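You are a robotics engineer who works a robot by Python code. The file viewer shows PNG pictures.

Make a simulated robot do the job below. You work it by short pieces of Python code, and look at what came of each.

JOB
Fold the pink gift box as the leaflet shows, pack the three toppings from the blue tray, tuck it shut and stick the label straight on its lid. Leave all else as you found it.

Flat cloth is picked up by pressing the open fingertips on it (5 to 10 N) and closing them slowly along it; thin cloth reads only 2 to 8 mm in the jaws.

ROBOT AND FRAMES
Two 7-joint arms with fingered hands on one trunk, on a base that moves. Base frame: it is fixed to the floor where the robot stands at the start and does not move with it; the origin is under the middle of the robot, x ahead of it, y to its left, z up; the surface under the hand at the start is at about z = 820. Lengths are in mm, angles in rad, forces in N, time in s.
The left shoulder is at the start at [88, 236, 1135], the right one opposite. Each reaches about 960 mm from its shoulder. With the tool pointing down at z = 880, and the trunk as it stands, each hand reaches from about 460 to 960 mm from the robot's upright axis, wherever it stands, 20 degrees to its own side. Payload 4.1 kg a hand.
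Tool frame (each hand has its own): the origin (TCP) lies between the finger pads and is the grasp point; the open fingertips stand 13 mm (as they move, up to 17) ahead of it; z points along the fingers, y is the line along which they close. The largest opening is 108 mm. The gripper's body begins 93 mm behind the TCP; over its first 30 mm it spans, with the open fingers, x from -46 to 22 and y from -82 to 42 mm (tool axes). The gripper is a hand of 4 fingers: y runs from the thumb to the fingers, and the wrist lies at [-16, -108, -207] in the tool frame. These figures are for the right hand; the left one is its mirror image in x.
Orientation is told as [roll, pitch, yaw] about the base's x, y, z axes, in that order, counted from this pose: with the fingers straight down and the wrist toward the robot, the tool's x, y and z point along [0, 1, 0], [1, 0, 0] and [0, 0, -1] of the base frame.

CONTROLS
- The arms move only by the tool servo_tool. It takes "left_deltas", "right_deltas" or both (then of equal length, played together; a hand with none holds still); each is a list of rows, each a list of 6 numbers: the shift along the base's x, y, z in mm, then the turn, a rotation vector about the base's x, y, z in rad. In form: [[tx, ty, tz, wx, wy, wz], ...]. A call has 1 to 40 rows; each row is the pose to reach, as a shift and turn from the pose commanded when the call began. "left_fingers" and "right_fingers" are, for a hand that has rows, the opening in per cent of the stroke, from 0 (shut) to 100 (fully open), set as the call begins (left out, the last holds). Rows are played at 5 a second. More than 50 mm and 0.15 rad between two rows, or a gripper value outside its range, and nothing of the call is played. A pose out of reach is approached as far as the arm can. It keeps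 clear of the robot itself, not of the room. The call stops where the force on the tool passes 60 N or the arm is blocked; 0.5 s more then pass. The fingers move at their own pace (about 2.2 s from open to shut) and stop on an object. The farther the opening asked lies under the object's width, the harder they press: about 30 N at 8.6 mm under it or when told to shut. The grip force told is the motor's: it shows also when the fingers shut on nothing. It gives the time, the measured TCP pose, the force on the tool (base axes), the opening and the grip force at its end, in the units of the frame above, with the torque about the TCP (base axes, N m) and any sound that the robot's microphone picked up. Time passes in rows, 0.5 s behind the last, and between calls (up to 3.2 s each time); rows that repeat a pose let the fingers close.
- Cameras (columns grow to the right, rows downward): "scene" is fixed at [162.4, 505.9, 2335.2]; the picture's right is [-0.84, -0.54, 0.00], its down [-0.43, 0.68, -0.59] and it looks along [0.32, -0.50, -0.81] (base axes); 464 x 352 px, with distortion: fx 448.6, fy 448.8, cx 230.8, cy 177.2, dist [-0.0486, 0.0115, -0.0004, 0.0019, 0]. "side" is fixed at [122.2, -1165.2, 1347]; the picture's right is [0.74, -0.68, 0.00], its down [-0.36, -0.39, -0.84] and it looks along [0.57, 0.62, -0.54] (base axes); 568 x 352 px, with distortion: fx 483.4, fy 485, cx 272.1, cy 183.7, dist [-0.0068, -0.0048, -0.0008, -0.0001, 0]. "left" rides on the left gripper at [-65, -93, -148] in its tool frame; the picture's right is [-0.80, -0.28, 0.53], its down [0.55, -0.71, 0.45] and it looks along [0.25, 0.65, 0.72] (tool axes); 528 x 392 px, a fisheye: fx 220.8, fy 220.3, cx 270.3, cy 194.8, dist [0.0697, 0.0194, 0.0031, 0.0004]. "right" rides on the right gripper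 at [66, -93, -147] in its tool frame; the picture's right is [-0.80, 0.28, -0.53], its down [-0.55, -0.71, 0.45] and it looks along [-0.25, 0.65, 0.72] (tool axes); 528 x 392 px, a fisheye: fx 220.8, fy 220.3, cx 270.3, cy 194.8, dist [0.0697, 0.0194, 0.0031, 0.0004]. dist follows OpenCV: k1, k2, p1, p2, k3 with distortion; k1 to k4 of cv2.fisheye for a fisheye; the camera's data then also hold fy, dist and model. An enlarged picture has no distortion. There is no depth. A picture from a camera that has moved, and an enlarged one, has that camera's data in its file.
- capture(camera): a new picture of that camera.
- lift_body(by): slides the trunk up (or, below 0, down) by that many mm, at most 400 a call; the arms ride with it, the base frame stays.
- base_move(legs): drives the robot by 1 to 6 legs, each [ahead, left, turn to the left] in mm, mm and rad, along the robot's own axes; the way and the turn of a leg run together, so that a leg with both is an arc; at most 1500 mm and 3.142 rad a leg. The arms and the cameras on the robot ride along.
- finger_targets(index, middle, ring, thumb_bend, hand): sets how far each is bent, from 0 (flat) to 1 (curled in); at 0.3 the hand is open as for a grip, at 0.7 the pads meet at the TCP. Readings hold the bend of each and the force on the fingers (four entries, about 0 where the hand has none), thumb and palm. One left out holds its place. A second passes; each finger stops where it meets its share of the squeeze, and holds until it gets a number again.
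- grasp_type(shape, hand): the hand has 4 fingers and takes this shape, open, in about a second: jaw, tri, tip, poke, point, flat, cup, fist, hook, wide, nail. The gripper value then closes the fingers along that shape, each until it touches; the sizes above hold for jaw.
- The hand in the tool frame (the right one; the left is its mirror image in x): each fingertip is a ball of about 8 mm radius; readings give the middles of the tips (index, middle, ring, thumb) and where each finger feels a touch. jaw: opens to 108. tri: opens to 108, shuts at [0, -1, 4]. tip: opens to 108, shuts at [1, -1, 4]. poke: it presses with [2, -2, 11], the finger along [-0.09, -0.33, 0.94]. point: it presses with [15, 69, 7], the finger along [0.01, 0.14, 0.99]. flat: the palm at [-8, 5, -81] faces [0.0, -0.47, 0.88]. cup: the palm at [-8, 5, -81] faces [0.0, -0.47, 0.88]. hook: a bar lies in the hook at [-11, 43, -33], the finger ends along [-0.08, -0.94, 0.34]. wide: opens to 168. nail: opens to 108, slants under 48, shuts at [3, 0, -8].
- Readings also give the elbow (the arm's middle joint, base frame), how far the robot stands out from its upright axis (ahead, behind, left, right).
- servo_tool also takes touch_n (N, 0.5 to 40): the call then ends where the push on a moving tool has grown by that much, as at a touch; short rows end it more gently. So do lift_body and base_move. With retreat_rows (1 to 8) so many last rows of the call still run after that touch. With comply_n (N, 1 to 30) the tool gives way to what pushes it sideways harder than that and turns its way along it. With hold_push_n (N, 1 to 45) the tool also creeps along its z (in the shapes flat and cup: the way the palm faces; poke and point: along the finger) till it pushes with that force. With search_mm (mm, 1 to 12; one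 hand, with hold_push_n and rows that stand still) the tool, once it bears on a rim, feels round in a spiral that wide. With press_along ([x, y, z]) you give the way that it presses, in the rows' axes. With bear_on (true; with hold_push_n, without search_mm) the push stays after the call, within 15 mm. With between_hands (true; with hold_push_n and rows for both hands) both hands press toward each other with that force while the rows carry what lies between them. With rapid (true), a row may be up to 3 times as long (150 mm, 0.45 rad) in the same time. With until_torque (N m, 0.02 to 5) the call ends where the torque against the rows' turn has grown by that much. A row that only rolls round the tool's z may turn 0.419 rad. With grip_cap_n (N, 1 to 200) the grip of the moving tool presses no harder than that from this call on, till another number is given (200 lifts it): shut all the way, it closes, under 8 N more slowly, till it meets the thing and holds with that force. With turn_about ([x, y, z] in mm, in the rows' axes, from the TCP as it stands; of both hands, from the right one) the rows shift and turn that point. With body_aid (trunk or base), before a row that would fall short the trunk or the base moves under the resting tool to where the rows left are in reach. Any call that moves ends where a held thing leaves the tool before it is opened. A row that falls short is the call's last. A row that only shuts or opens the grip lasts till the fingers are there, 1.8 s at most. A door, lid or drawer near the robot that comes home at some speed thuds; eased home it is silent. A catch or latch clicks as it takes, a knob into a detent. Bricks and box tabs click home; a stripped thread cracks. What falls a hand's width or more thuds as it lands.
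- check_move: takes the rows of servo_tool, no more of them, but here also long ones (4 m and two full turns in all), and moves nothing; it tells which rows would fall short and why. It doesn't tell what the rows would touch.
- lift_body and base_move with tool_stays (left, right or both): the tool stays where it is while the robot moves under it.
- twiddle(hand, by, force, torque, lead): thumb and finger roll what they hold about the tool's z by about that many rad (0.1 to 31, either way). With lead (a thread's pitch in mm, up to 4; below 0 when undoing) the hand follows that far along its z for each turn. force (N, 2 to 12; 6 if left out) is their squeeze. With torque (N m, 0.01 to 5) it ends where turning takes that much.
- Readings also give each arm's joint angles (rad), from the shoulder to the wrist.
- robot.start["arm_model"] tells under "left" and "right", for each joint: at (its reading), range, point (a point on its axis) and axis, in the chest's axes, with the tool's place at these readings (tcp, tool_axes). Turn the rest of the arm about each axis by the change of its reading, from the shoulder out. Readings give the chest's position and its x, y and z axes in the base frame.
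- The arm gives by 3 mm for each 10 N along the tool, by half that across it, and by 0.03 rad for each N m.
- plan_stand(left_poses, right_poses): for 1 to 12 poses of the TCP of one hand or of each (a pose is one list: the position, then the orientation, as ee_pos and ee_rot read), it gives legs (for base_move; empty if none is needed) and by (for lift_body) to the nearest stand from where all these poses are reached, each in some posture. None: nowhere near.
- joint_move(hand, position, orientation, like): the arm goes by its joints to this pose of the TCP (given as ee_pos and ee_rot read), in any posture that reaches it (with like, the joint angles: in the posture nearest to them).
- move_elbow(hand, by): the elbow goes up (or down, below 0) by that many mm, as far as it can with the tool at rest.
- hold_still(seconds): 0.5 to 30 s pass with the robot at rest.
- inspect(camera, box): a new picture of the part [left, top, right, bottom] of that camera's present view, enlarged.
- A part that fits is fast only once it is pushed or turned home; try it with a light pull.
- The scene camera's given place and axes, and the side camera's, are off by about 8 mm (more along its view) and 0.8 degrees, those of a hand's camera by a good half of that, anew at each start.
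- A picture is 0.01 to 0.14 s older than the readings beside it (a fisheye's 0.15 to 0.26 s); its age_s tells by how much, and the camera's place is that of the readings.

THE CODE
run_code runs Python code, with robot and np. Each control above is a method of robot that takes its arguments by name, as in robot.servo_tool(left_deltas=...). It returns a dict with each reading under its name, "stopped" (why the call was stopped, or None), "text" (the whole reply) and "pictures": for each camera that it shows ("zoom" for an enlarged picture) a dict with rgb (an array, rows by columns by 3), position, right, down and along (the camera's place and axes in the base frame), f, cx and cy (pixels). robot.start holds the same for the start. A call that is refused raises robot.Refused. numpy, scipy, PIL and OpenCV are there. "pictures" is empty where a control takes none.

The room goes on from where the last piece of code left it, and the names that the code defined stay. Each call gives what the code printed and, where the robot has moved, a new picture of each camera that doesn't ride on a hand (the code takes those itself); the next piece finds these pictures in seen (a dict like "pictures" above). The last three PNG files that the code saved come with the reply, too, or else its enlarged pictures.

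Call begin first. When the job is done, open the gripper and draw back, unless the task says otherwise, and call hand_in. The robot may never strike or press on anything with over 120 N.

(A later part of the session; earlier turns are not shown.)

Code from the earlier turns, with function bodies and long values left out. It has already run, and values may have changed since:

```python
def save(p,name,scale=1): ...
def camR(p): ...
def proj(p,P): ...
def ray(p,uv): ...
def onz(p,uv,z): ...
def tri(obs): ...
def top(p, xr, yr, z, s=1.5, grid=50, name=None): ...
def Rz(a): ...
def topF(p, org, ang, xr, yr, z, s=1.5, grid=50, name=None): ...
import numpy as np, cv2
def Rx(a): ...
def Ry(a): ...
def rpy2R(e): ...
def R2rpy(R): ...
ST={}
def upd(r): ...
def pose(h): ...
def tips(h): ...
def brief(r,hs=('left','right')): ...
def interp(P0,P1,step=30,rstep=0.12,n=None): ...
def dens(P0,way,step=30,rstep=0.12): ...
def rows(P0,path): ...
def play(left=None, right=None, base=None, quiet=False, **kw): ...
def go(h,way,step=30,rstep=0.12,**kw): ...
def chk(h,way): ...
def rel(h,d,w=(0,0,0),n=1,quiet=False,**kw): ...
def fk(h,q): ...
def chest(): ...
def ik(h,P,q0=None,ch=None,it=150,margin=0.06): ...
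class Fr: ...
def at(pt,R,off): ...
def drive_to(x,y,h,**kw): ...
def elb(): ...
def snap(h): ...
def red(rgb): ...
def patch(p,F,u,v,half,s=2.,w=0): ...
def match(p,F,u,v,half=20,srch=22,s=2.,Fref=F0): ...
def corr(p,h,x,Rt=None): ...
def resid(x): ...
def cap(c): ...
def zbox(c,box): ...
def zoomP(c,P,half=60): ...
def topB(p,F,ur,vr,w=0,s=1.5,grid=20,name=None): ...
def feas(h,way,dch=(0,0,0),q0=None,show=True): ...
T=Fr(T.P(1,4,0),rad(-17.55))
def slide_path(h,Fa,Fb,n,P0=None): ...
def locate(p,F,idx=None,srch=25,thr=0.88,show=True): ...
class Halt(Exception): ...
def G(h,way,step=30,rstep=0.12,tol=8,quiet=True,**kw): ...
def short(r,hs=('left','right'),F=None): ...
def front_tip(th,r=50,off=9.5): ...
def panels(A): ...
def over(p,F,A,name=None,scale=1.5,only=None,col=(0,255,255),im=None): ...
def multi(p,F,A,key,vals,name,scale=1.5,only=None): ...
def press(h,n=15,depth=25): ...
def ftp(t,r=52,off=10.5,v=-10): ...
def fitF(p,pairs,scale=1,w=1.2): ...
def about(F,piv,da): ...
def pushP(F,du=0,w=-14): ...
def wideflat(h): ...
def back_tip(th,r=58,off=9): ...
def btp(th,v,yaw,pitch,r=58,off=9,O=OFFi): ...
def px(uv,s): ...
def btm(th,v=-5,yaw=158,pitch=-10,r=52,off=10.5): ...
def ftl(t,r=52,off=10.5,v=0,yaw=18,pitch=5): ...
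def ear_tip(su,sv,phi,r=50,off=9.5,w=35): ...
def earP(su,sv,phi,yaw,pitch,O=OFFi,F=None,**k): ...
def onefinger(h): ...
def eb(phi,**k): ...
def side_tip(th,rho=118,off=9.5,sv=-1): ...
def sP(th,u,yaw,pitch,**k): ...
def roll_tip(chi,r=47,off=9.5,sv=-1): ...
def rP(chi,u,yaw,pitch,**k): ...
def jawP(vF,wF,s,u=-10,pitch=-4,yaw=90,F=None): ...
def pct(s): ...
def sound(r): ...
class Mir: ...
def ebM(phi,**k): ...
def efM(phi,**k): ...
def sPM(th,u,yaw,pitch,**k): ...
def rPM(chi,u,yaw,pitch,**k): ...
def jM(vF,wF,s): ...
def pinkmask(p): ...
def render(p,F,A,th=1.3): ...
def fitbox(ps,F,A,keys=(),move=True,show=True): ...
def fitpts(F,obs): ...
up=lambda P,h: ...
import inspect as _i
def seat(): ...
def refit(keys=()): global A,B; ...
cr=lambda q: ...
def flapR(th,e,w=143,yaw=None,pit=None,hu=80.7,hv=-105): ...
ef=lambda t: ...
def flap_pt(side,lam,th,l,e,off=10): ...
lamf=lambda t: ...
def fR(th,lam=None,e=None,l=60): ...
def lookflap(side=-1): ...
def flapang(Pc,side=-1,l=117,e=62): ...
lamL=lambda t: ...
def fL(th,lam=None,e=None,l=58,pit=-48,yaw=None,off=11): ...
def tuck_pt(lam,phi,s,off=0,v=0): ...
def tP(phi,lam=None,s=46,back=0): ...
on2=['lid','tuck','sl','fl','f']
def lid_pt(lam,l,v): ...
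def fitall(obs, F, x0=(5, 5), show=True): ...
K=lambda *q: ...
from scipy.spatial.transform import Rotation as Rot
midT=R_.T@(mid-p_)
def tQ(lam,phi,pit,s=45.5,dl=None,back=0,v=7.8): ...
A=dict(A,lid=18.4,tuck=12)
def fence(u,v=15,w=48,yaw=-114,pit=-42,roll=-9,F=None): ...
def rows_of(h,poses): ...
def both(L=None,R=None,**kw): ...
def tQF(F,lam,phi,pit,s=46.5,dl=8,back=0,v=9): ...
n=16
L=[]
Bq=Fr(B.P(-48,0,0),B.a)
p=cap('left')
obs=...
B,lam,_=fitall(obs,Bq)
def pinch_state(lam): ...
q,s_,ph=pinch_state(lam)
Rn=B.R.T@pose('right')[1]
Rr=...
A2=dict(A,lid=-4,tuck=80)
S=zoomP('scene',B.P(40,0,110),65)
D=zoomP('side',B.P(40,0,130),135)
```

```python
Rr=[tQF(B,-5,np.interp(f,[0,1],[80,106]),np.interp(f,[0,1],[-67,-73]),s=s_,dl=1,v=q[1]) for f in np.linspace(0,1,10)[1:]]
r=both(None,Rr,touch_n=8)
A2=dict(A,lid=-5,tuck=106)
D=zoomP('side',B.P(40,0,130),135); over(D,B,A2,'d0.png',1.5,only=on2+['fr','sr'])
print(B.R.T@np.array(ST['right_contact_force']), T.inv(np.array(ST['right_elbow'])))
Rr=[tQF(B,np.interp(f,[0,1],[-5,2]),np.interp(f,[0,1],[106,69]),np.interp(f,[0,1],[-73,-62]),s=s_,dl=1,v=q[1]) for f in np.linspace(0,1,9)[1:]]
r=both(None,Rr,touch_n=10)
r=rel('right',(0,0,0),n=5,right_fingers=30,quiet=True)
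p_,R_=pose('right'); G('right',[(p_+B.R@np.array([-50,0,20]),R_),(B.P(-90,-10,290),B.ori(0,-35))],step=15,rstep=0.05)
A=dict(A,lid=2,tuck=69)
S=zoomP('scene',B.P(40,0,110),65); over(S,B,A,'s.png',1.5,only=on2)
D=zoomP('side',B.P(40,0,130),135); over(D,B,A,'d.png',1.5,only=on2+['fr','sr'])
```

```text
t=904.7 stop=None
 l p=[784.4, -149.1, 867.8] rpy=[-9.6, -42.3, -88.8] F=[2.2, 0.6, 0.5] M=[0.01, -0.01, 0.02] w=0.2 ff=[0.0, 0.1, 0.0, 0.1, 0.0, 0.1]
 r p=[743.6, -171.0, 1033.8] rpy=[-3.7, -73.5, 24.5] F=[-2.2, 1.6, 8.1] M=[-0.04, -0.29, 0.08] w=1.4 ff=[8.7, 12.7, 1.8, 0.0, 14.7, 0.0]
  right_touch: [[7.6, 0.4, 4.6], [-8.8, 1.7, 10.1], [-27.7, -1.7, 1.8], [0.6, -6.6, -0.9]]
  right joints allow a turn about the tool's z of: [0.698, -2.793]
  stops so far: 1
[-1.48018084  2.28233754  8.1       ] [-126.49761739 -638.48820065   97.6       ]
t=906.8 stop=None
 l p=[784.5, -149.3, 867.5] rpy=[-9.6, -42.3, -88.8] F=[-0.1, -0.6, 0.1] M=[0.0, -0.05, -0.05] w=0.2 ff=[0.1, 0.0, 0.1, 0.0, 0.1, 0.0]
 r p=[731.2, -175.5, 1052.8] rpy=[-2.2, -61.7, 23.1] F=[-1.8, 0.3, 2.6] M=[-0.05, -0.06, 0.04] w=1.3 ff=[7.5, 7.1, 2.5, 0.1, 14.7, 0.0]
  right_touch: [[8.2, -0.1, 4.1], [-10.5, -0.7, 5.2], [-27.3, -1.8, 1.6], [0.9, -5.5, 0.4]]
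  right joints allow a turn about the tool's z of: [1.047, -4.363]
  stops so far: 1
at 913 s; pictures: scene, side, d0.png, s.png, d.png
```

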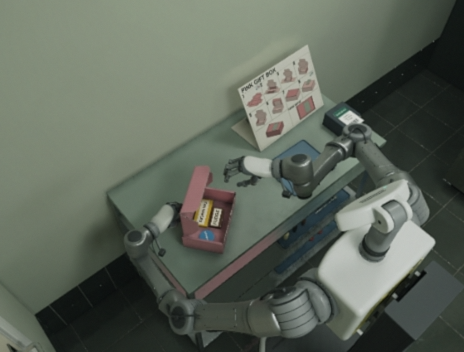

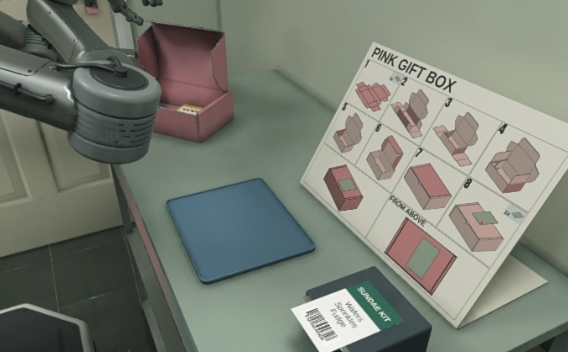

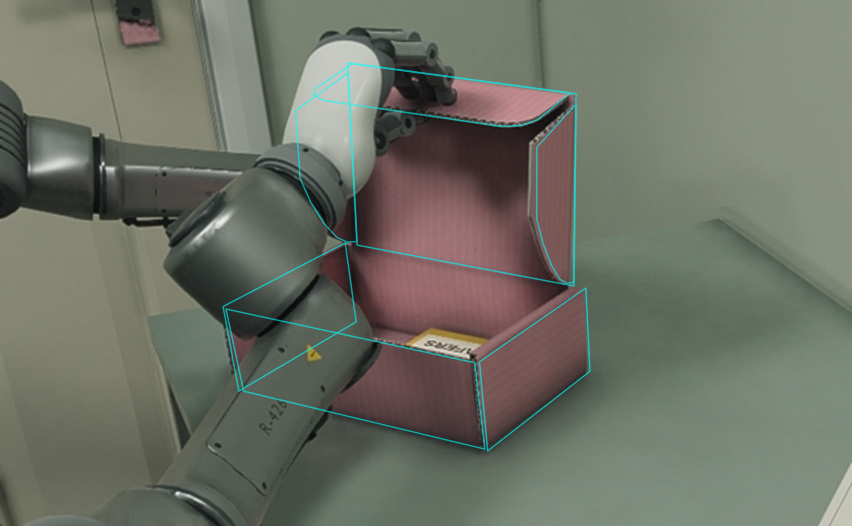

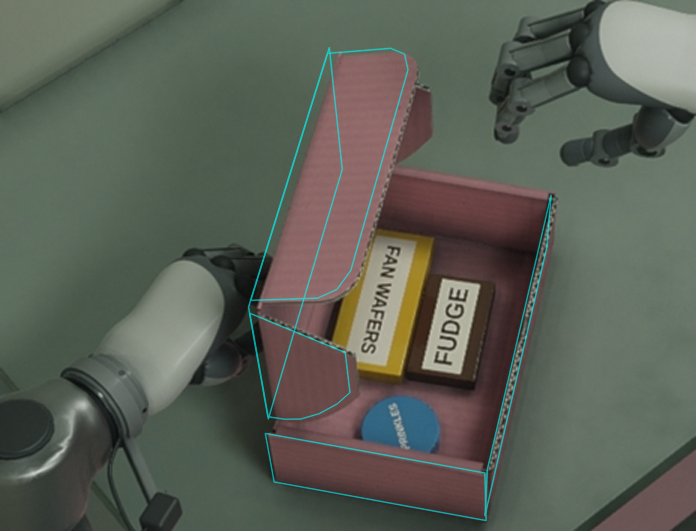

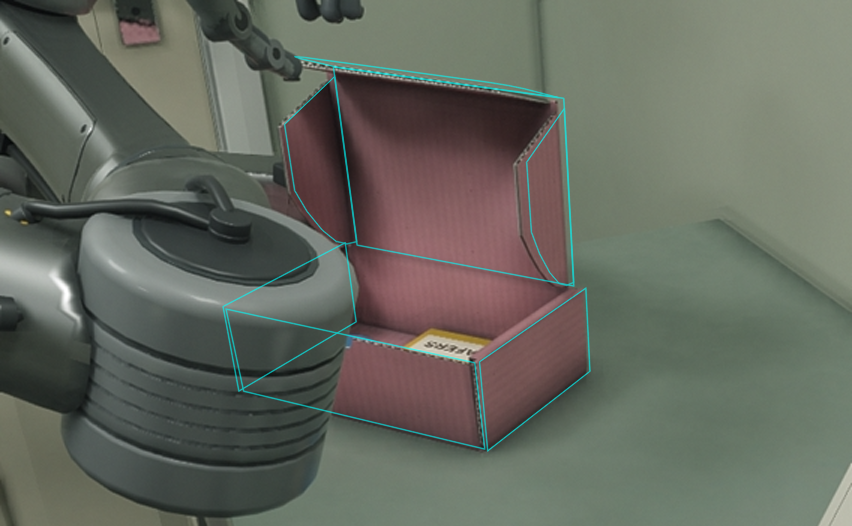

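```python
A=dict(A,lid=4,tuck=69)
G('right',[(B.P(-20,0,310),B.ori(0,-15)),(B.P(80,7,290),B.ori(0,0))],step=20,rstep=0.06,right_fingers=100)
THB=np.array(ST['right_fingertips'][3]); print(THB)
def tT(lam,phi,s,pit=None,off=9.5,v=0,F=None):
    F=B if F is None else F
    pit=np.interp(lam,[10,50],[0,-20]) if pit is None else pit
    return at(F.P(*tuck_pt(lam,phi,s,off,v)),F.ori(0,pit),THB)
seq=[(4,69,52),(6,80,50.5),(9,92,49),(14,99,48),(22,100,47),(31,100,46),(40,100,45)]
way=[tT(4,69,52,off=24)]+[tT(*q) for q in seq]+[tT(55,102,44),tT(66,104,42),tT(74,104,41)]
feas('right',way[::2])
G('right',[way[0]],step=12,touch_n=2)
try: G('right',[tT(*q) for q in seq],step=6,rstep=0.04,touch_n=10,quiet=False)
except Halt: pass
A2=dict(A,lid=40,tuck=100)
S=zoomP('scene',B.P(10,0,100),58); over(S,B,A2,'s.png',1.5,only=on2)
D=zoomP('side',B.P(10,0,110),120); over(D,B,A2,'d.png',1.5,only=on2+['fr','sr'])
p=cap('left'); save(p,'l.png',1.5)
print(B.R.T@np.array(ST['right_contact_force']),B.R.T@np.array(ST['left_contact_force']))
```

```text
[ -6.8 -61.1   2.5]
  r [243.0, -174.0, 260.0] err 0 elbow [40.0, -567.0, 407.0] wrist [168.0, -254.0, 467.0] q [1.52, 0.35, -1.17, 1.52, 1.07, -1.21, 0.84]
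  r [233.0, -182.0, 235.0] err 0 elbow [40.0, -580.0, 390.0] wrist [158.0, -262.0, 442.0] q [1.48, 0.37, -1.19, 1.58, 1.02, -1.2, 0.88]
  r [218.0, -194.0, 211.0] err 0 elbow [37.0, -603.0, 369.0] wrist [138.0, -279.0, 414.0] q [1.41, 0.41, -1.22, 1.69, 0.92, -1.19, 0.95]
  r [190.0, -216.0, 192.0] err 0 elbow [23.0, -651.0, 328.0] wrist [87.0, -319.0, 375.0] q [1.28, 0.5, -1.25, 1.9, 0.64, -1.15, 1.09]
  r [163.0, -238.0, 147.0] err 0 elbow [-10.0, -691.0, 260.0] wrist [38.0, -358.0, 305.0] q [1.07, 0.55, -1.29, 2.02, 0.26, -1.08, 1.19]
  r [157.0, -242.0, 100.0] err 0 elbow [-27.0, -695.0, 229.0] wrist [32.0, -363.0, 257.0] q [0.99, 0.54, -1.33, 1.98, 0.16, -1.03, 1.2]
t=922.9 stop=None
 l p=[783.8, -149.7, 866.6] rpy=[-9.6, -42.3, -88.8] F=[-0.6, -0.1, -0.1] M=[0.01, -0.01, -0.02] w=0.2 ff=[0.0, 0.0, 0.0, 0.0, 0.0, 0.1]
 r p=[707.6, -183.8, 999.1] rpy=[0.2, -14.7, 20.7] F=[-0.8, -0.2, 1.7] M=[-0.07, 0.14, 0.0] w=102.0 ff=[0.1, 0.0, 0.0, 0.0, 2.4, 0.1]
  right_touch: [None, None, None, [-8.0, -53.3, 8.0]]
  right joints allow a turn about the tool's z of: [1.92, -0.873]
  stops so far: 1
[-0.81852446  0.10008852  1.7       ] [-0.59596866  0.12174299 -0.1       ]
at 924 s; pictures: scene, side, s.png, d.png, l.png
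```

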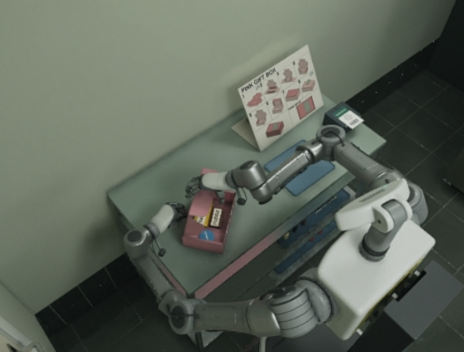

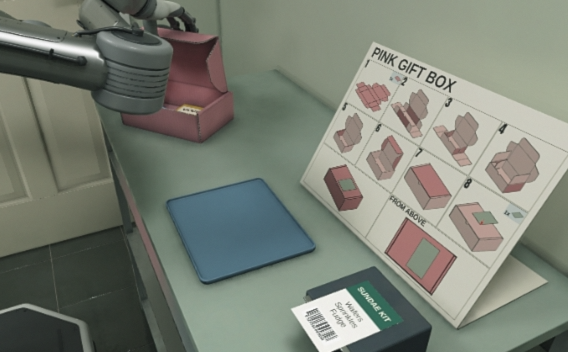

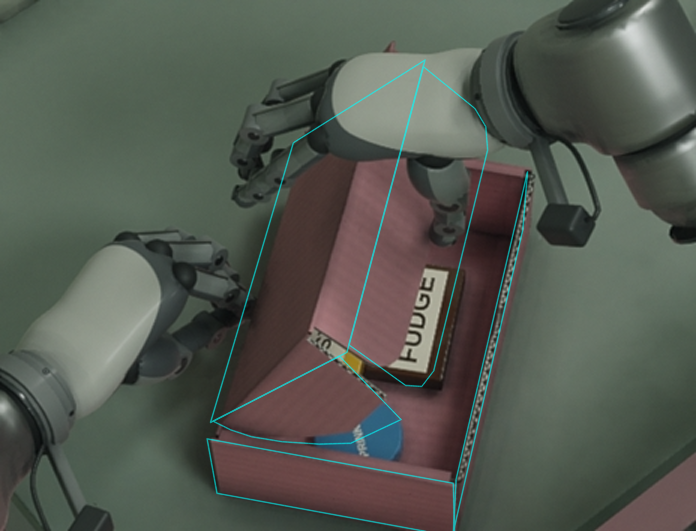

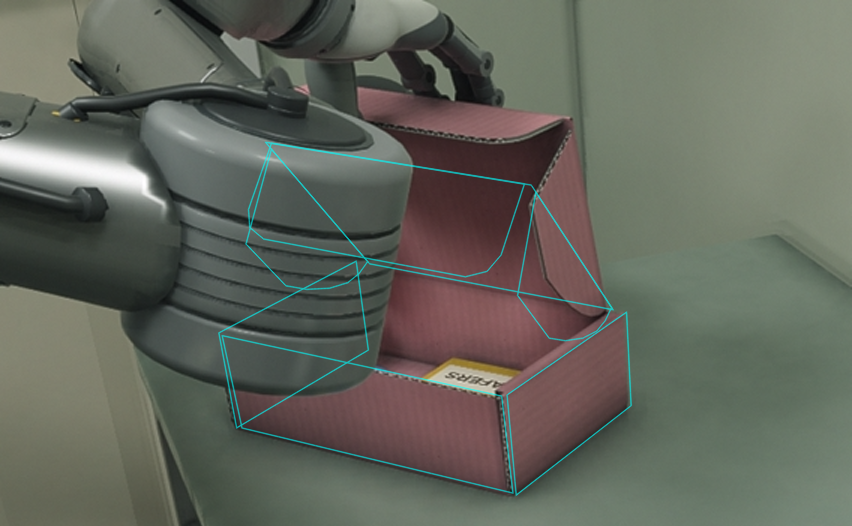

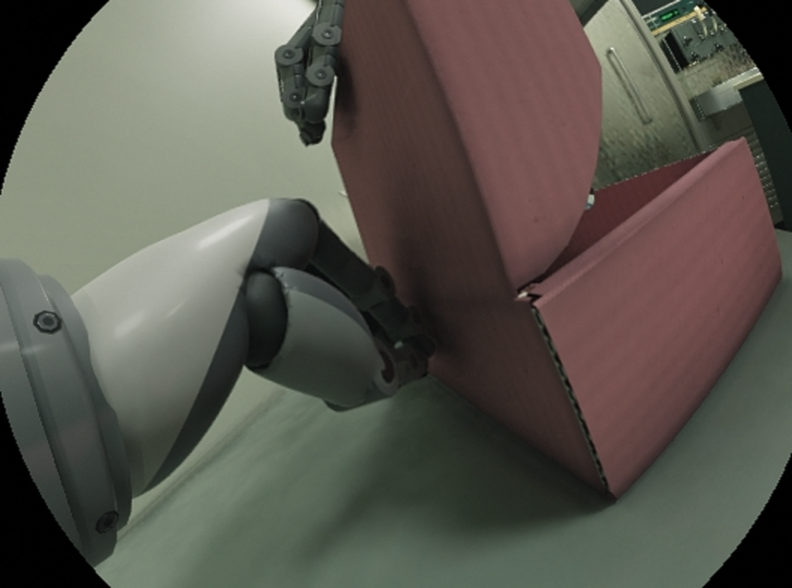

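```python
p1=zoomP('left',B.P(62,108,74),60); save(p1,'l.png',1.5)
D1=zoomP('side',B.P(55,-108,80),25); save(D1,'d.png',1.5)
S1=zoomP('scene',B.P(45,108,80),20); save(S1,'s.png',1.5)
obs=[(D,px((571,118),1.5),lambda a,b:lid_pt(a,146.5,-105)),(S,px((311,333),1.5),lambda a,b:lid_pt(a,143,105)),(D,px((514,494),1.5),K(-74.5,-117,0)),(D,px((630,405),1.5),K(74.5,-118,0)),(S,px((216,493),1.5),K(74.5,118,0)),(S,px((531,173),1.5),K(-77,-113,71))]
fitall(obs,B)
```

```text
T [ 173.8 -239.1    0. ] 39.9 lid 24.1 tuck 5.0 res [14.5 11.3  4.6  1.4  7.7  3.5]
at 924 s; pictures: l.png, d.png, s.png
```

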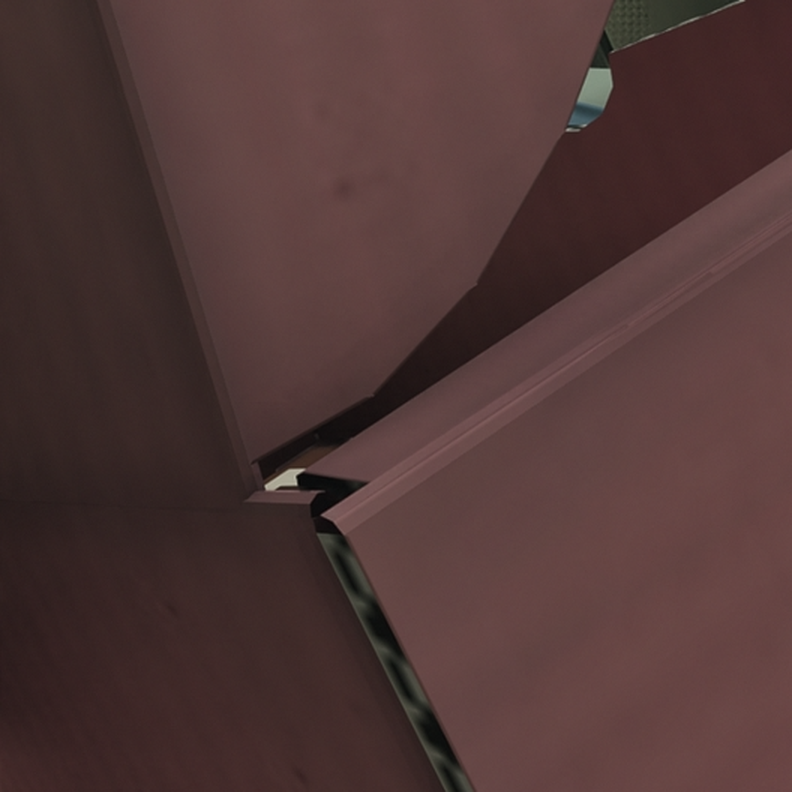

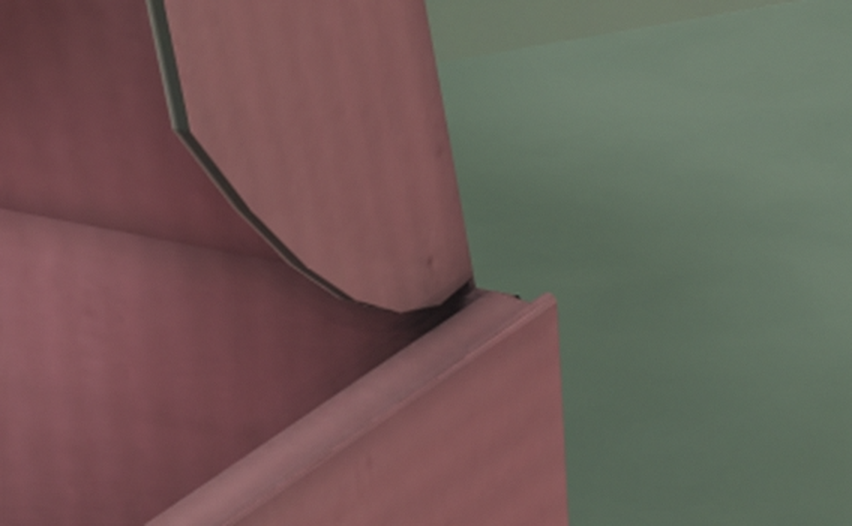

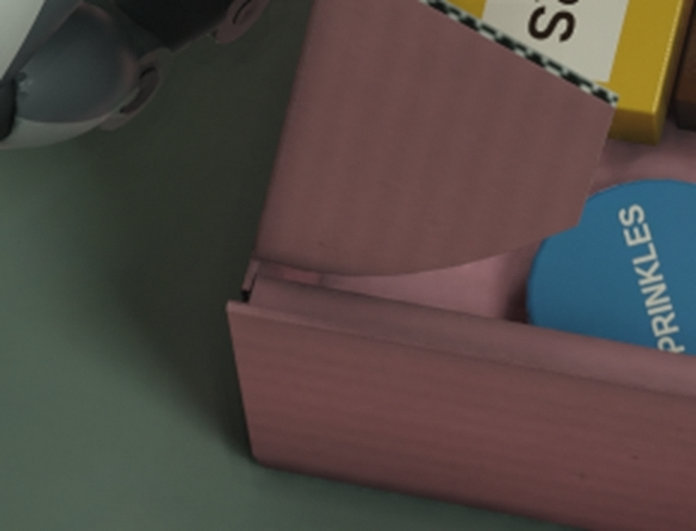

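```python
multi(D,B,dict(A,tuck=80),'lid',[14,22,30],'d.png',1.5,only=['lid','tuck'])
multi(S,B,dict(A,tuck=80),'lid',[14,22,30],'s.png',1.5,only=['lid','tuck'])
p=cap('right'); multi(p,B,dict(A,tuck=80),'lid',[14,22,30],'r.png',2,only=['lid','tuck'])
print([B.inv(t).round(0) for t in tips('right')])
```

```text
[array([ 67.,  15., 191.]), array([ 68.,  -3., 191.]), array([ 67., -21., 195.]), array([-49.,   1., 162.])]
at 924 s; pictures: d.png, s.png, r.png
```

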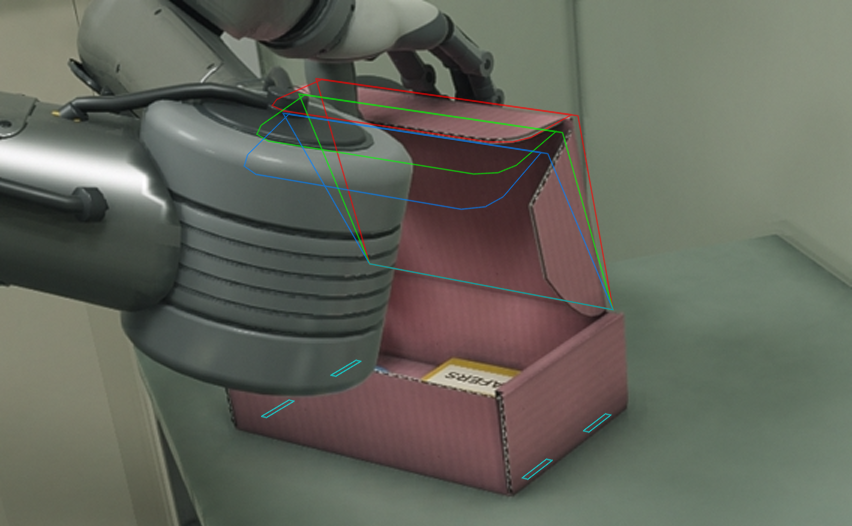

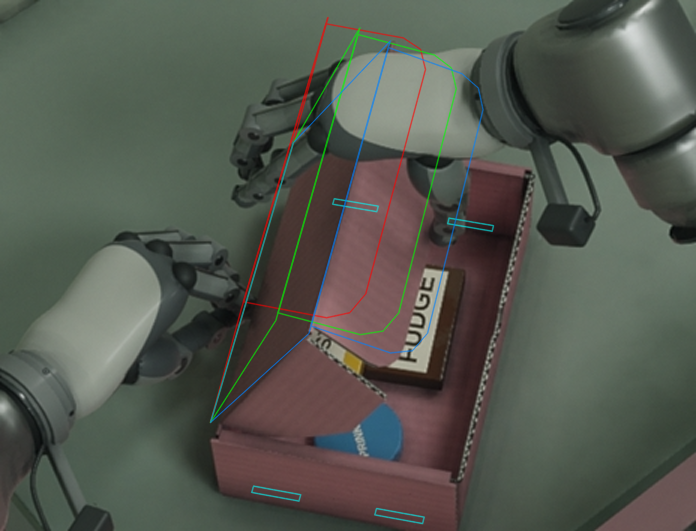

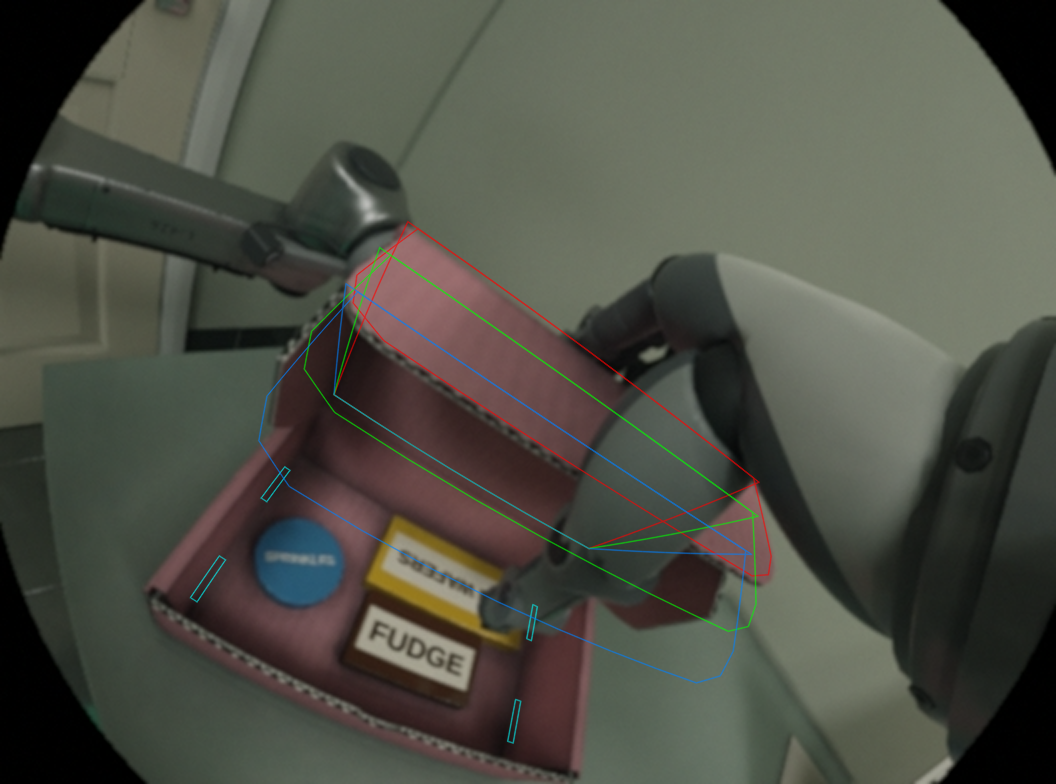

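```python
p_,R_=pose('right'); G('right',[(p_+B.R@np.array([2,0,45]),R_),(B.P(10,5,285),B.ori(0,10))],step=15,rstep=0.06,touch_n=3)
r=rel('right',(0,0,0),n=4,right_fingers=60,quiet=True)
tp=np.array(ST['right_fingertips']); print(tp); THB=tp[3]; FNG=(tp[0]+tp[1])/2; Dsp=np.linalg.norm((FNG-THB)[1:]); print(Dsp)
A=dict(A,lid=14.5,tuck=70)
S=zoomP('scene',B.P(20,0,100),60); D=zoomP('side',B.P(10,0,110),130)
over(S,B,A,'s.png',1.5,only=on2); over(D,B,A,'d.png',1.5,only=on2+['fr','sr'])
def tV(lam,phi,s,gap=1.5,off=9.5,v=0,F=None,pmax=20):
    F=B if F is None else F
    Pt=tuck_pt(lam,phi,s,off,v); a_=np.radians(lam-2); a=np.array([-np.sin(a_),0,np.cos(a_)]); nl=np.array([np.cos(a_),0,np.sin(a_)])
    h=9.5+gap-(Pt-np.array([77,v,71.5]))@nl; dv=-a*np.sqrt(Dsp**2-h**2)+nl*h
    pit=-np.degrees(np.arctan2(dv[2],dv[0]))-np.degrees(np.arctan2((FNG-THB)[2],(FNG-THB)[1]))
    return at(F.P(*Pt),F.ori(0,min(pit,pmax)),THB),pit
seq=[(14.5,70,48),(19,77,47),(25,84,46),(32,88,45.5),(40,90,45),(48,92,45),(55,97,44),(61,103,43),(67,104,43),(75,104,43)]
print([round(tV(*q)[1]) for q in seq])
feas('right',[tV(*q)[0] for q in seq][::2]); chk('right',[tV(*q)[0] for q in seq])
```

```text
[[  9.8  40.1   3.8]
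 [ -9.3  40.5   3.7]
 [-28.2  40.5   0.4]
 [ -3.9 -39.7   2.6]]
80.00826519804063
[35, 29, 22, 15, 7, -2, -8, -13, -19, -27]
  r [202.0, -210.0, 219.0] err 0 elbow [40.0, -550.0, 416.0] wrist [188.0, -242.0, 451.0] q [1.55, 0.32, -1.2, 1.43, 1.35, -1.42, 0.74]
  r [182.0, -226.0, 191.0] err 0 elbow [40.0, -576.0, 397.0] wrist [168.0, -258.0, 422.0] q [1.49, 0.37, -1.22, 1.56, 1.3, -1.4, 0.81]
  r [162.0, -243.0, 165.0] err 0 elbow [30.0, -641.0, 360.0] wrist [107.0, -307.0, 383.0] q [1.36, 0.5, -1.27, 1.87, 0.99, -1.27, 1.01]
  r [149.0, -253.0, 134.0] err 0 elbow [5.0, -688.0, 301.0] wrist [52.0, -351.0, 324.0] q [1.17, 0.58, -1.33, 2.03, 0.54, -1.15, 1.16]
  r [144.0, -256.0, 109.0] err 0 elbow [-27.0, -710.0, 242.0] wrist [21.0, -375.0, 268.0] q [1.0, 0.59, -1.35, 2.05, 0.17, -1.05, 1.23]
right check: every row is in reach
right fingertips at the last pose, as now bent (base frame): [[696.0, -183.0, 928.0], [703.0, -201.0, 928.0], [708.0, -218.0, 932.0], [634.0, -220.0, 892.0]]
at 931 s; pictures: scene, side, s.png, d.png
```

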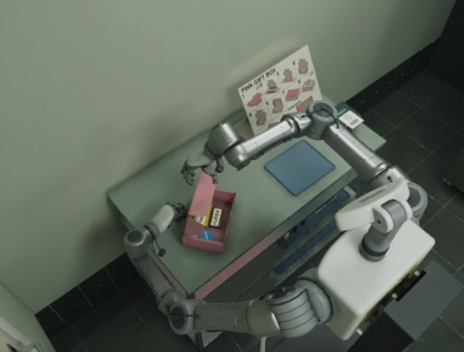

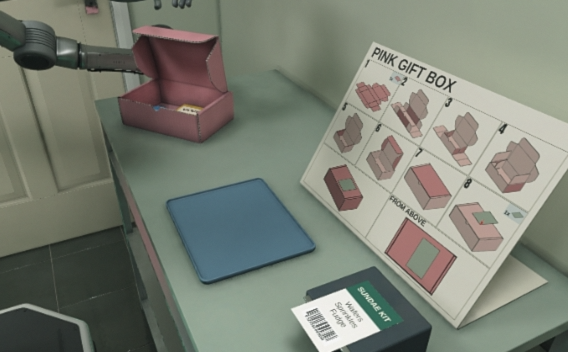

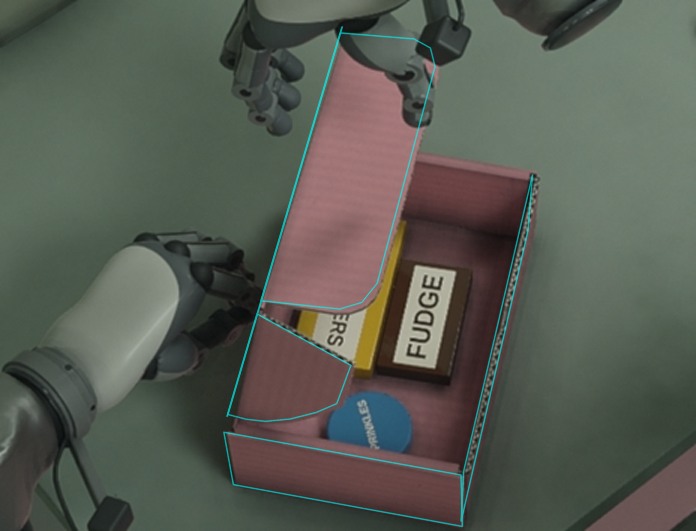

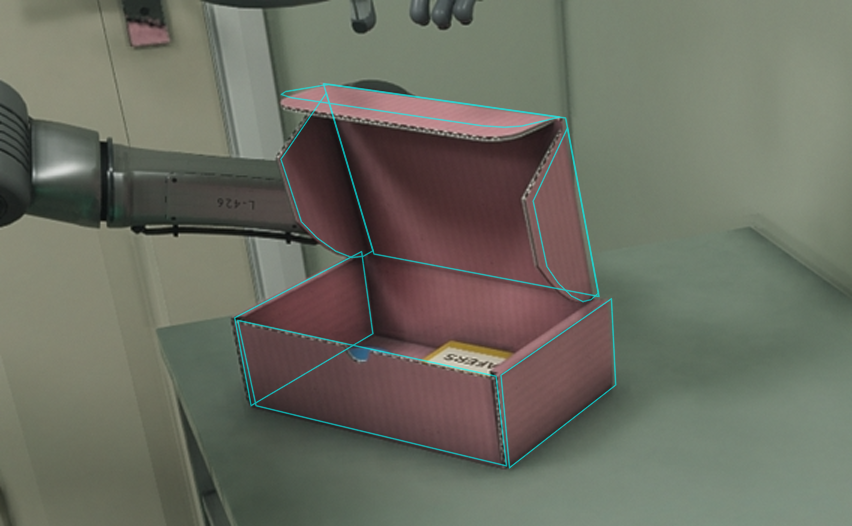

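```python
B,A=fitbox([S,D],B,dict(A,tuck=76),keys=('lid','tuck','f'))
over(D,B,A,'d0.png',1.5,only=on2+['fr','sr'])
print(B.inv(tips('left')[0]))
seq=[(14.5,77,47),(19,81,46),(25,85,45.5),(32,88,45),(40,90,45),(48,92,45)]
G('right',[tV(14.5,77,47,off=26)[0]],step=12,rstep=0.06,touch_n=3)
try: G('right',[tV(*q)[0] for q in seq],step=6,rstep=0.04,touch_n=9,quiet=False)
except Halt: pass
r=robot.hold_still(seconds=0.6); upd(r)
A2=dict(A,lid=48,tuck=92)
S=zoomP('scene',B.P(10,0,100),58); over(S,B,A2,'s.png',1.5,only=on2)
D=zoomP('side',B.P(10,0,110),120); over(D,B,A2,'d.png',1.5,only=on2+['fr','sr'])
p=cap('right'); over(p,B,A2,'r.png',2,only=on2)
print(B.R.T@np.array(ST['right_mean force']),B.R.T@np.array(ST['left_mean force']))
```

```text
T [ 173.  -236.1    0. ] ang 38.2 {'lid': np.float64(15.1), 'tuck': np.float64(75.6), 'f': np.float64(93.5)}
[80.82488412  7.71948657 47.15109431]
t=938.7 stop=None
 l p=[783.8, -149.7, 866.6] rpy=[-9.6, -42.3, -88.8] F=[0.0, 0.2, 0.1] M=[0.0, -0.01, 0.0] w=0.2 ff=[0.0, 0.1, 0.0, 0.1, 0.0, 0.1]
 r p=[673.2, -196.1, 971.5] rpy=[-0.2, -1.3, 20.6] F=[1.1, 0.5, 3.1] M=[0.01, 0.03, 0.03] w=65.2 ff=[0.6, 0.7, 0.0, 0.0, 1.8, 0.0]
  right_touch: [[8.7, 34.8, 8.5], [-9.7, 34.4, 8.9], None, [-3.9, -34.8, 8.6]]
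  right joints allow a turn about the tool's z of: [1.92, -3.665]
  stops so far: 1
[ 0.40799384 -0.33532227  2.3       ] [ 0.2972775  -0.00510735 -0.18      ]
at 939 s; pictures: scene, side, s.png, d.png, r.png
```

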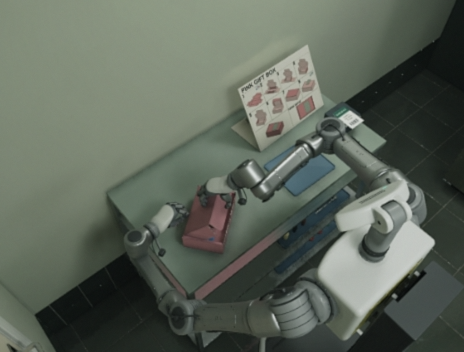

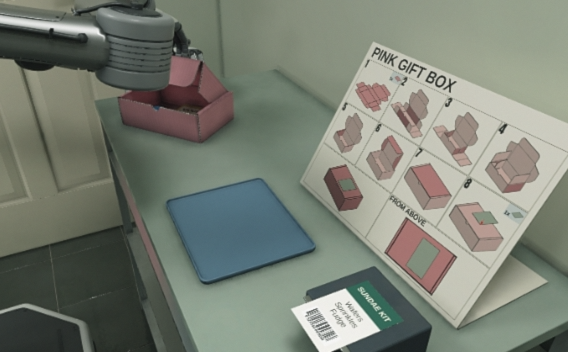

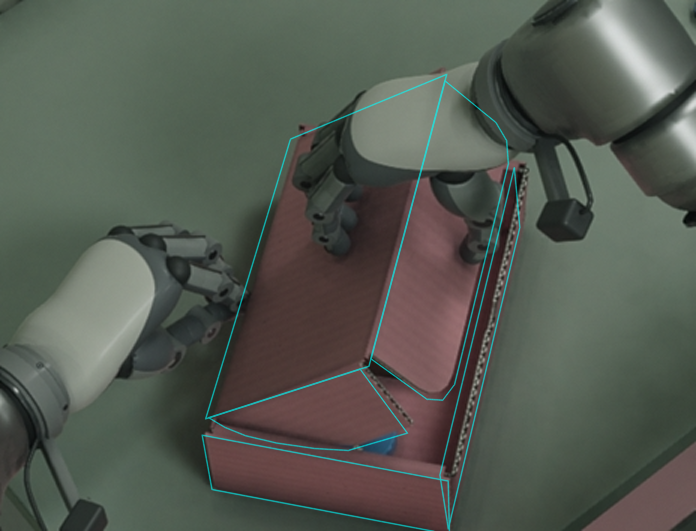

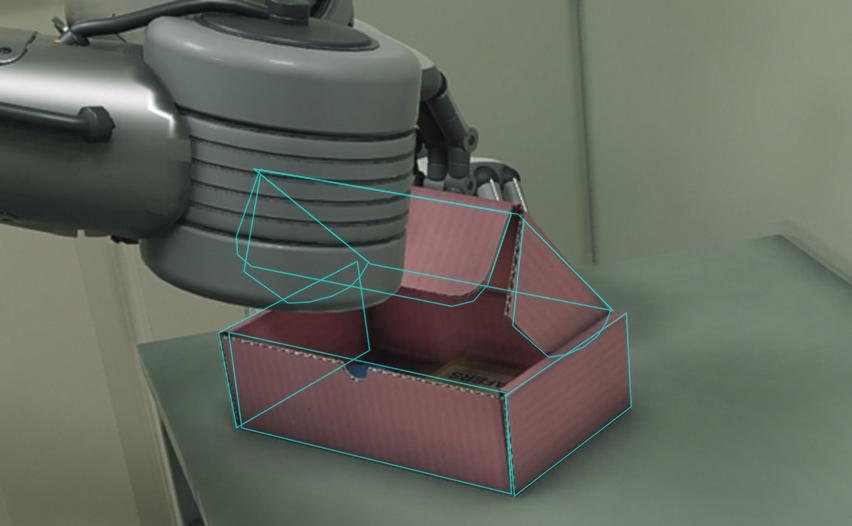

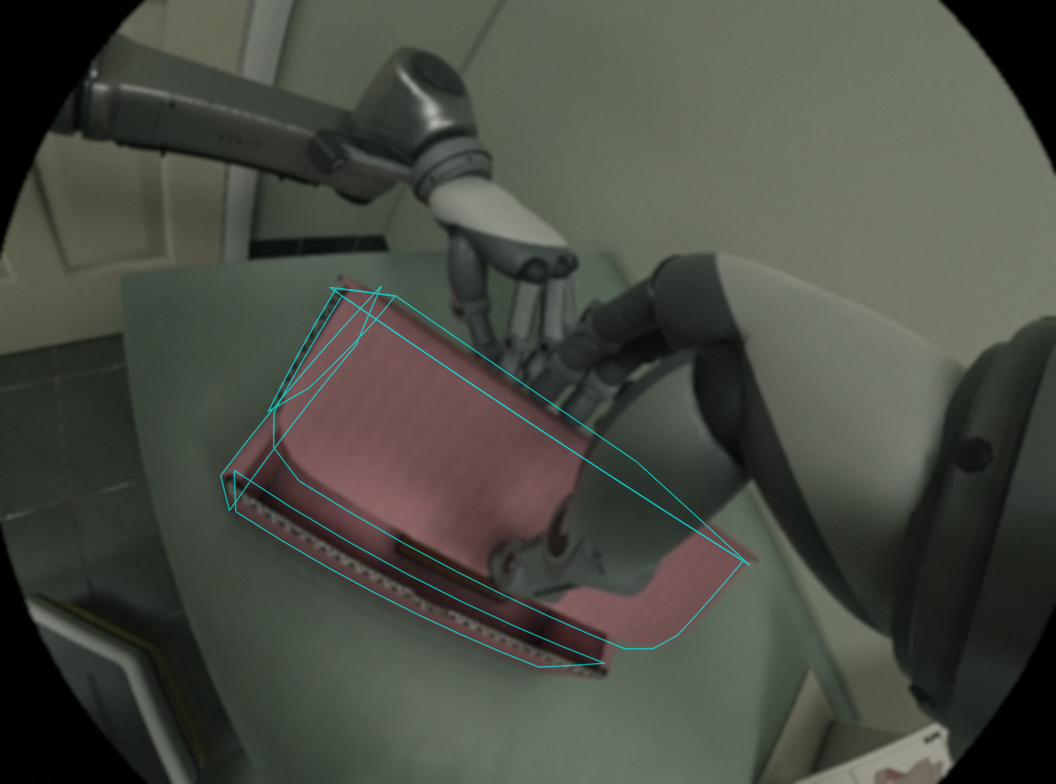

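```python
A['f']=87
X,res=tri([(S,px((526,168),1.5)),(D,px((504,395),1.5))]); print('front top right',B.inv(X).round(1),np.round(res,1))
print('front top left',B.inv(onz(S,px((455,474),1.5),891.5)[0]).round(1),'hinge left',B.inv(onz(S,px((209,417),1.5),893)[0]).round(1))
try: G('right',[tV(*q)[0] for q in [(52,95,44.5),(56,99,44),(61,102,43.5),(63,102.5,43)]],step=5,rstep=0.04,touch_n=9,quiet=False)
except Halt: pass
r=robot.hold_still(seconds=0.6); upd(r)
A2=dict(A,lid=62,tuck=103)
S=zoomP('scene',B.P(-30,20,90),45); over(S,B,A2,'s.png',1.5,only=on2)
D=zoomP('side',B.P(-50,-50,90),60); save(D,'d.png',1.5)
p=cap('right'); save(p,'r.png',2)
print(B.R.T@np.array(ST['right_mean force']),B.R.T@np.array(ST['left_mean force']))
```

```text
front top right [ -76.9 -115.1   71.4] [1.5 1.5]
front top left [-79.2 111.   71.5] hinge left [ 74.7 104.4  73. ]
t=941.6 stop=None
 l p=[783.8, -149.8, 866.7] rpy=[-9.6, -42.3, -88.8] F=[0.1, 0.3, -0.2] M=[0.01, 0.01, -0.04] w=0.2 ff=[0.1, 0.1, 0.0, 0.0, 0.0, 0.0]
 r p=[667.6, -201.7, 935.6] rpy=[0.1, -15.3, 20.7] F=[-3.1, -1.2, 2.9] M=[-0.01, 0.01, -0.05] w=65.2 ff=[0.8, 0.7, 0.0, 0.0, 2.7, 0.1]
  right_touch: [[8.7, 35.1, 8.9], [-8.6, 35.1, 8.2], None, [-3.8, -34.9, 6.8]]
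  right joints allow a turn about the tool's z of: [1.745, -1.047]
  stops so far: 1
[-1.68509749  0.20723529  2.9       ] [ 0.1803605   0.08167061 -0.08      ]
at 942 s; pictures: scene, side, s.png, d.png, r.png
```

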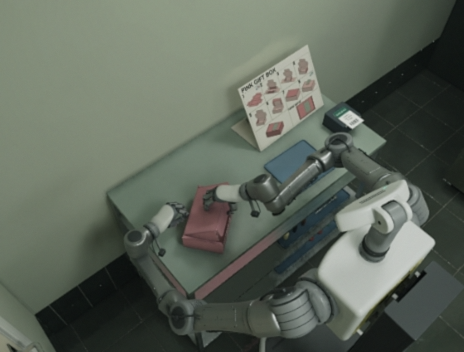

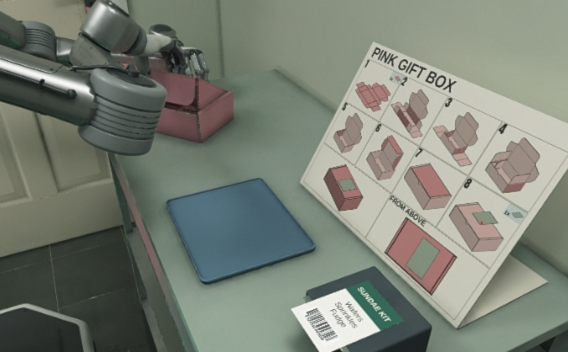

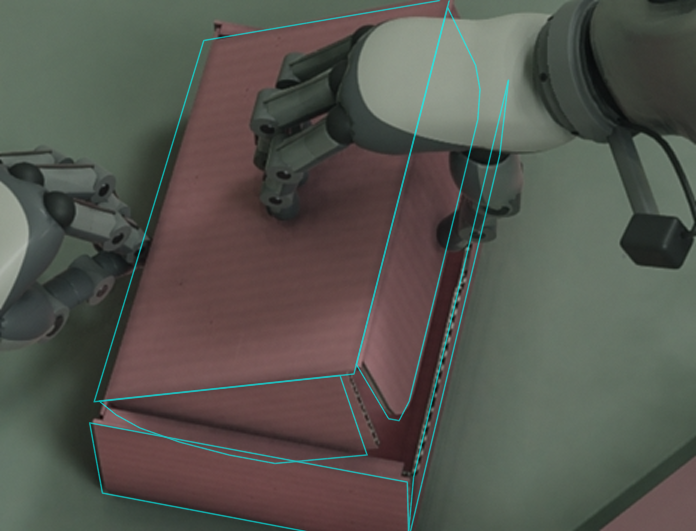

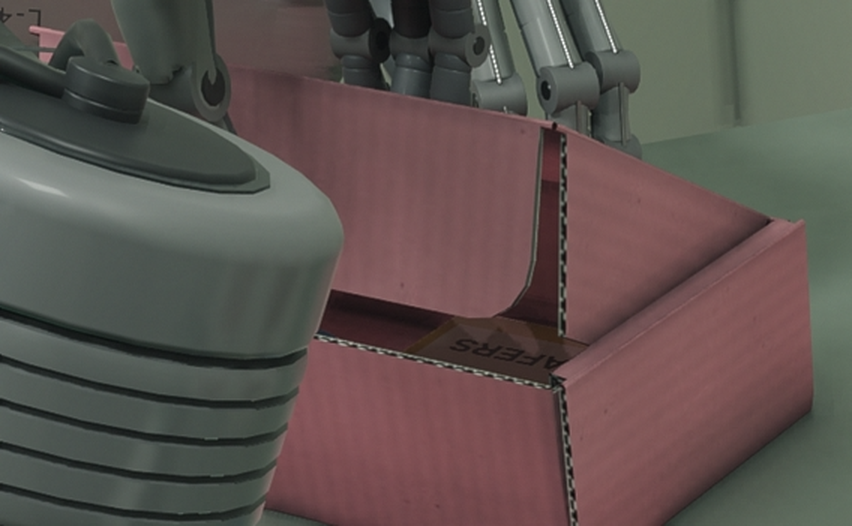

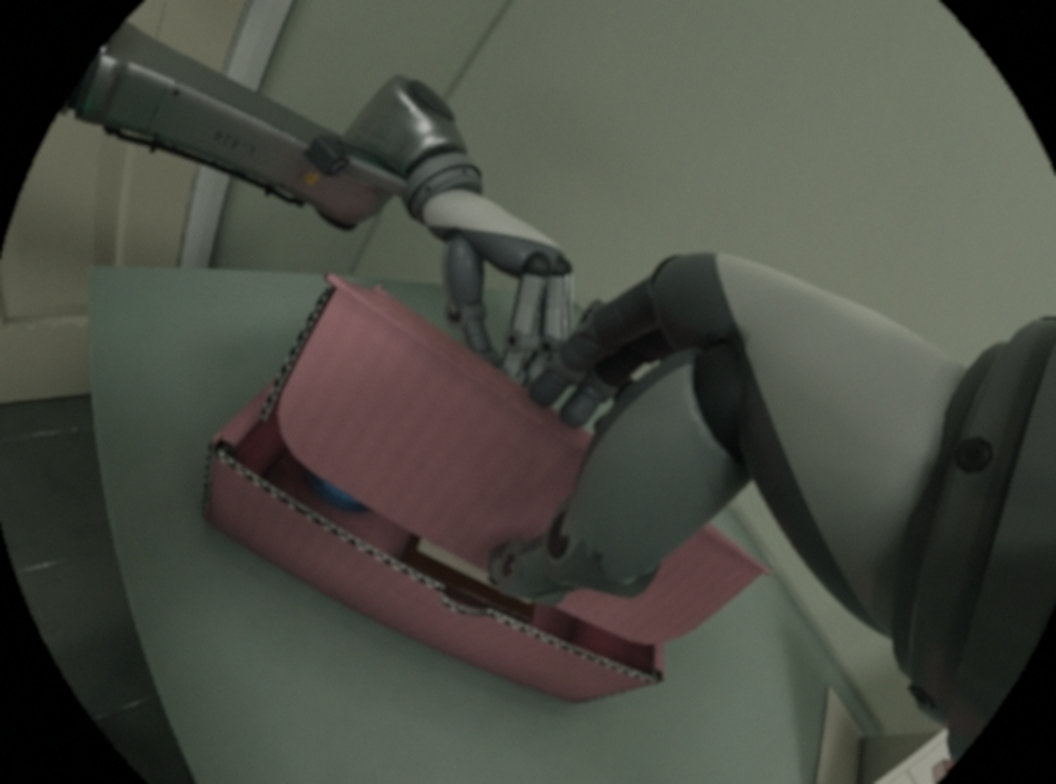

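```python
def onv(p,uv,v):
    o=B.inv(np.array(p['position'])); d=B.R.T@ray(p,uv)[0]; return o+d*(v-o[1])/d[1]
tip_=onv(D,px((487,318),1.5),-80); cr_=onv(D,px((553,124),1.5),-105); w_=onv(D,px((553,386),1.5),-113); h_=onv(D,px((773,219),1.5),-105)
print(tip_.round(1),cr_.round(1),w_.round(1),h_.round(1))
print('r tip',np.hypot(*(tip_-h_)[[0,2]]),'r wall',np.hypot(*(w_-h_)[[0,2]]),'L',np.hypot(*(cr_-h_)[[0,2]]))
t2=onv(S,px((397,416),1.5),80); c2=onv(S,px((355,374),1.5),105); print(t2.round(1),c2.round(1))
print([B.inv(t).round(1) for t in tips('right')])
```

```text
[-61.9 -80.   82.3] [ -51.  -105.   148.1] [ -75.1 -113.    70.5] [  75.6 -105.    70.6]
r tip 138.0218209780788 r wall 150.7116337519305 L 148.46752771159285
[-63.2  80.   64.4] [-50.5 105.  144.7]
[array([  4.8,  10.6, 122.3]), array([  5.3,  -7.7, 121.3]), array([  4.8, -25.5, 125.8]), array([-73.4,  -1.5, 102.8])]
at 942 s; pictures: none, as the robot has not moved
```

```python
try: G('right',[tV(*q)[0] for q in [(66,101.5,43),(69,100.5,42.5),(72.5,100,42)]],step=4,rstep=0.04,touch_n=6,quiet=False)
except Halt: pass
D=zoomP('side',B.P(-50,-50,90),60); save(D,'d0.png',1.5)
print(ST['right_bend'])
r=robot.finger_targets(thumb_bend=0.28,hand='right'); upd(r); brief(r)
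S=zoomP('scene',B.P(-30,20,90),45); save(S,'s.png',1.5)
p=cap('right'); save(p,'r.png',2)
print([B.inv(t).round(1) for t in tips('right')])
```

```text
t=943.9 stop=None
 l p=[783.9, -149.9, 866.6] rpy=[-9.6, -42.3, -88.8] F=[-0.1, -0.2, 0.5] M=[0.01, 0.02, 0.0] w=0.2 ff=[0.0, 0.0, 0.0, 0.0, 0.1, 0.0]
 r p=[659.4, -203.4, 920.8] rpy=[0.2, -23.6, 20.5] F=[0.9, -1.4, 2.6] M=[0.02, -0.09, -0.03] w=63.0 ff=[1.0, 2.5, 0.6, 0.0, 2.1, 0.1]
  right_touch: [[9.1, 36.2, 9.5], [-9.4, 38.2, 10.6], [-28.2, 32.8, 4.7], [-3.8, -29.9, 5.4]]
  right joints allow a turn about the tool's z of: [1.396, -3.316]
  stops so far: 1
[0.45, 0.46, 0.48, 0.48]
t=945.2 stop=None
 l p=[783.9, -149.8, 866.5] rpy=[-9.6, -42.3, -88.8] F=[-0.3, 0.2, 0.8] M=[0.03, -0.02, -0.01] w=0.2 ff=[0.0, 0.0, 0.1, 0.0, 0.0, 0.0]
 r p=[660.2, -203.4, 919.4] rpy=[0.2, -23.6, 20.5] F=[0.0, 0.7, 0.2] M=[0.0, -0.02, -0.01] w=90.6 ff=[0.2, 0.2, 0.2, 0.0, 0.1, 0.0]
  left_mean force: [0.39, 0.13, 0.14]
  right_mean force: [-0.14, 0.08, 1.15]
  stops so far: 1
[array([ -3.4,  12.5, 112.2]), array([ -3.1,  -5.6, 111.8]), array([ -8. , -24.8, 114.3]), array([-100.3,   -4. ,   73. ])]
at 945 s; pictures: scene, side, d0.png, s.png, r.png
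```

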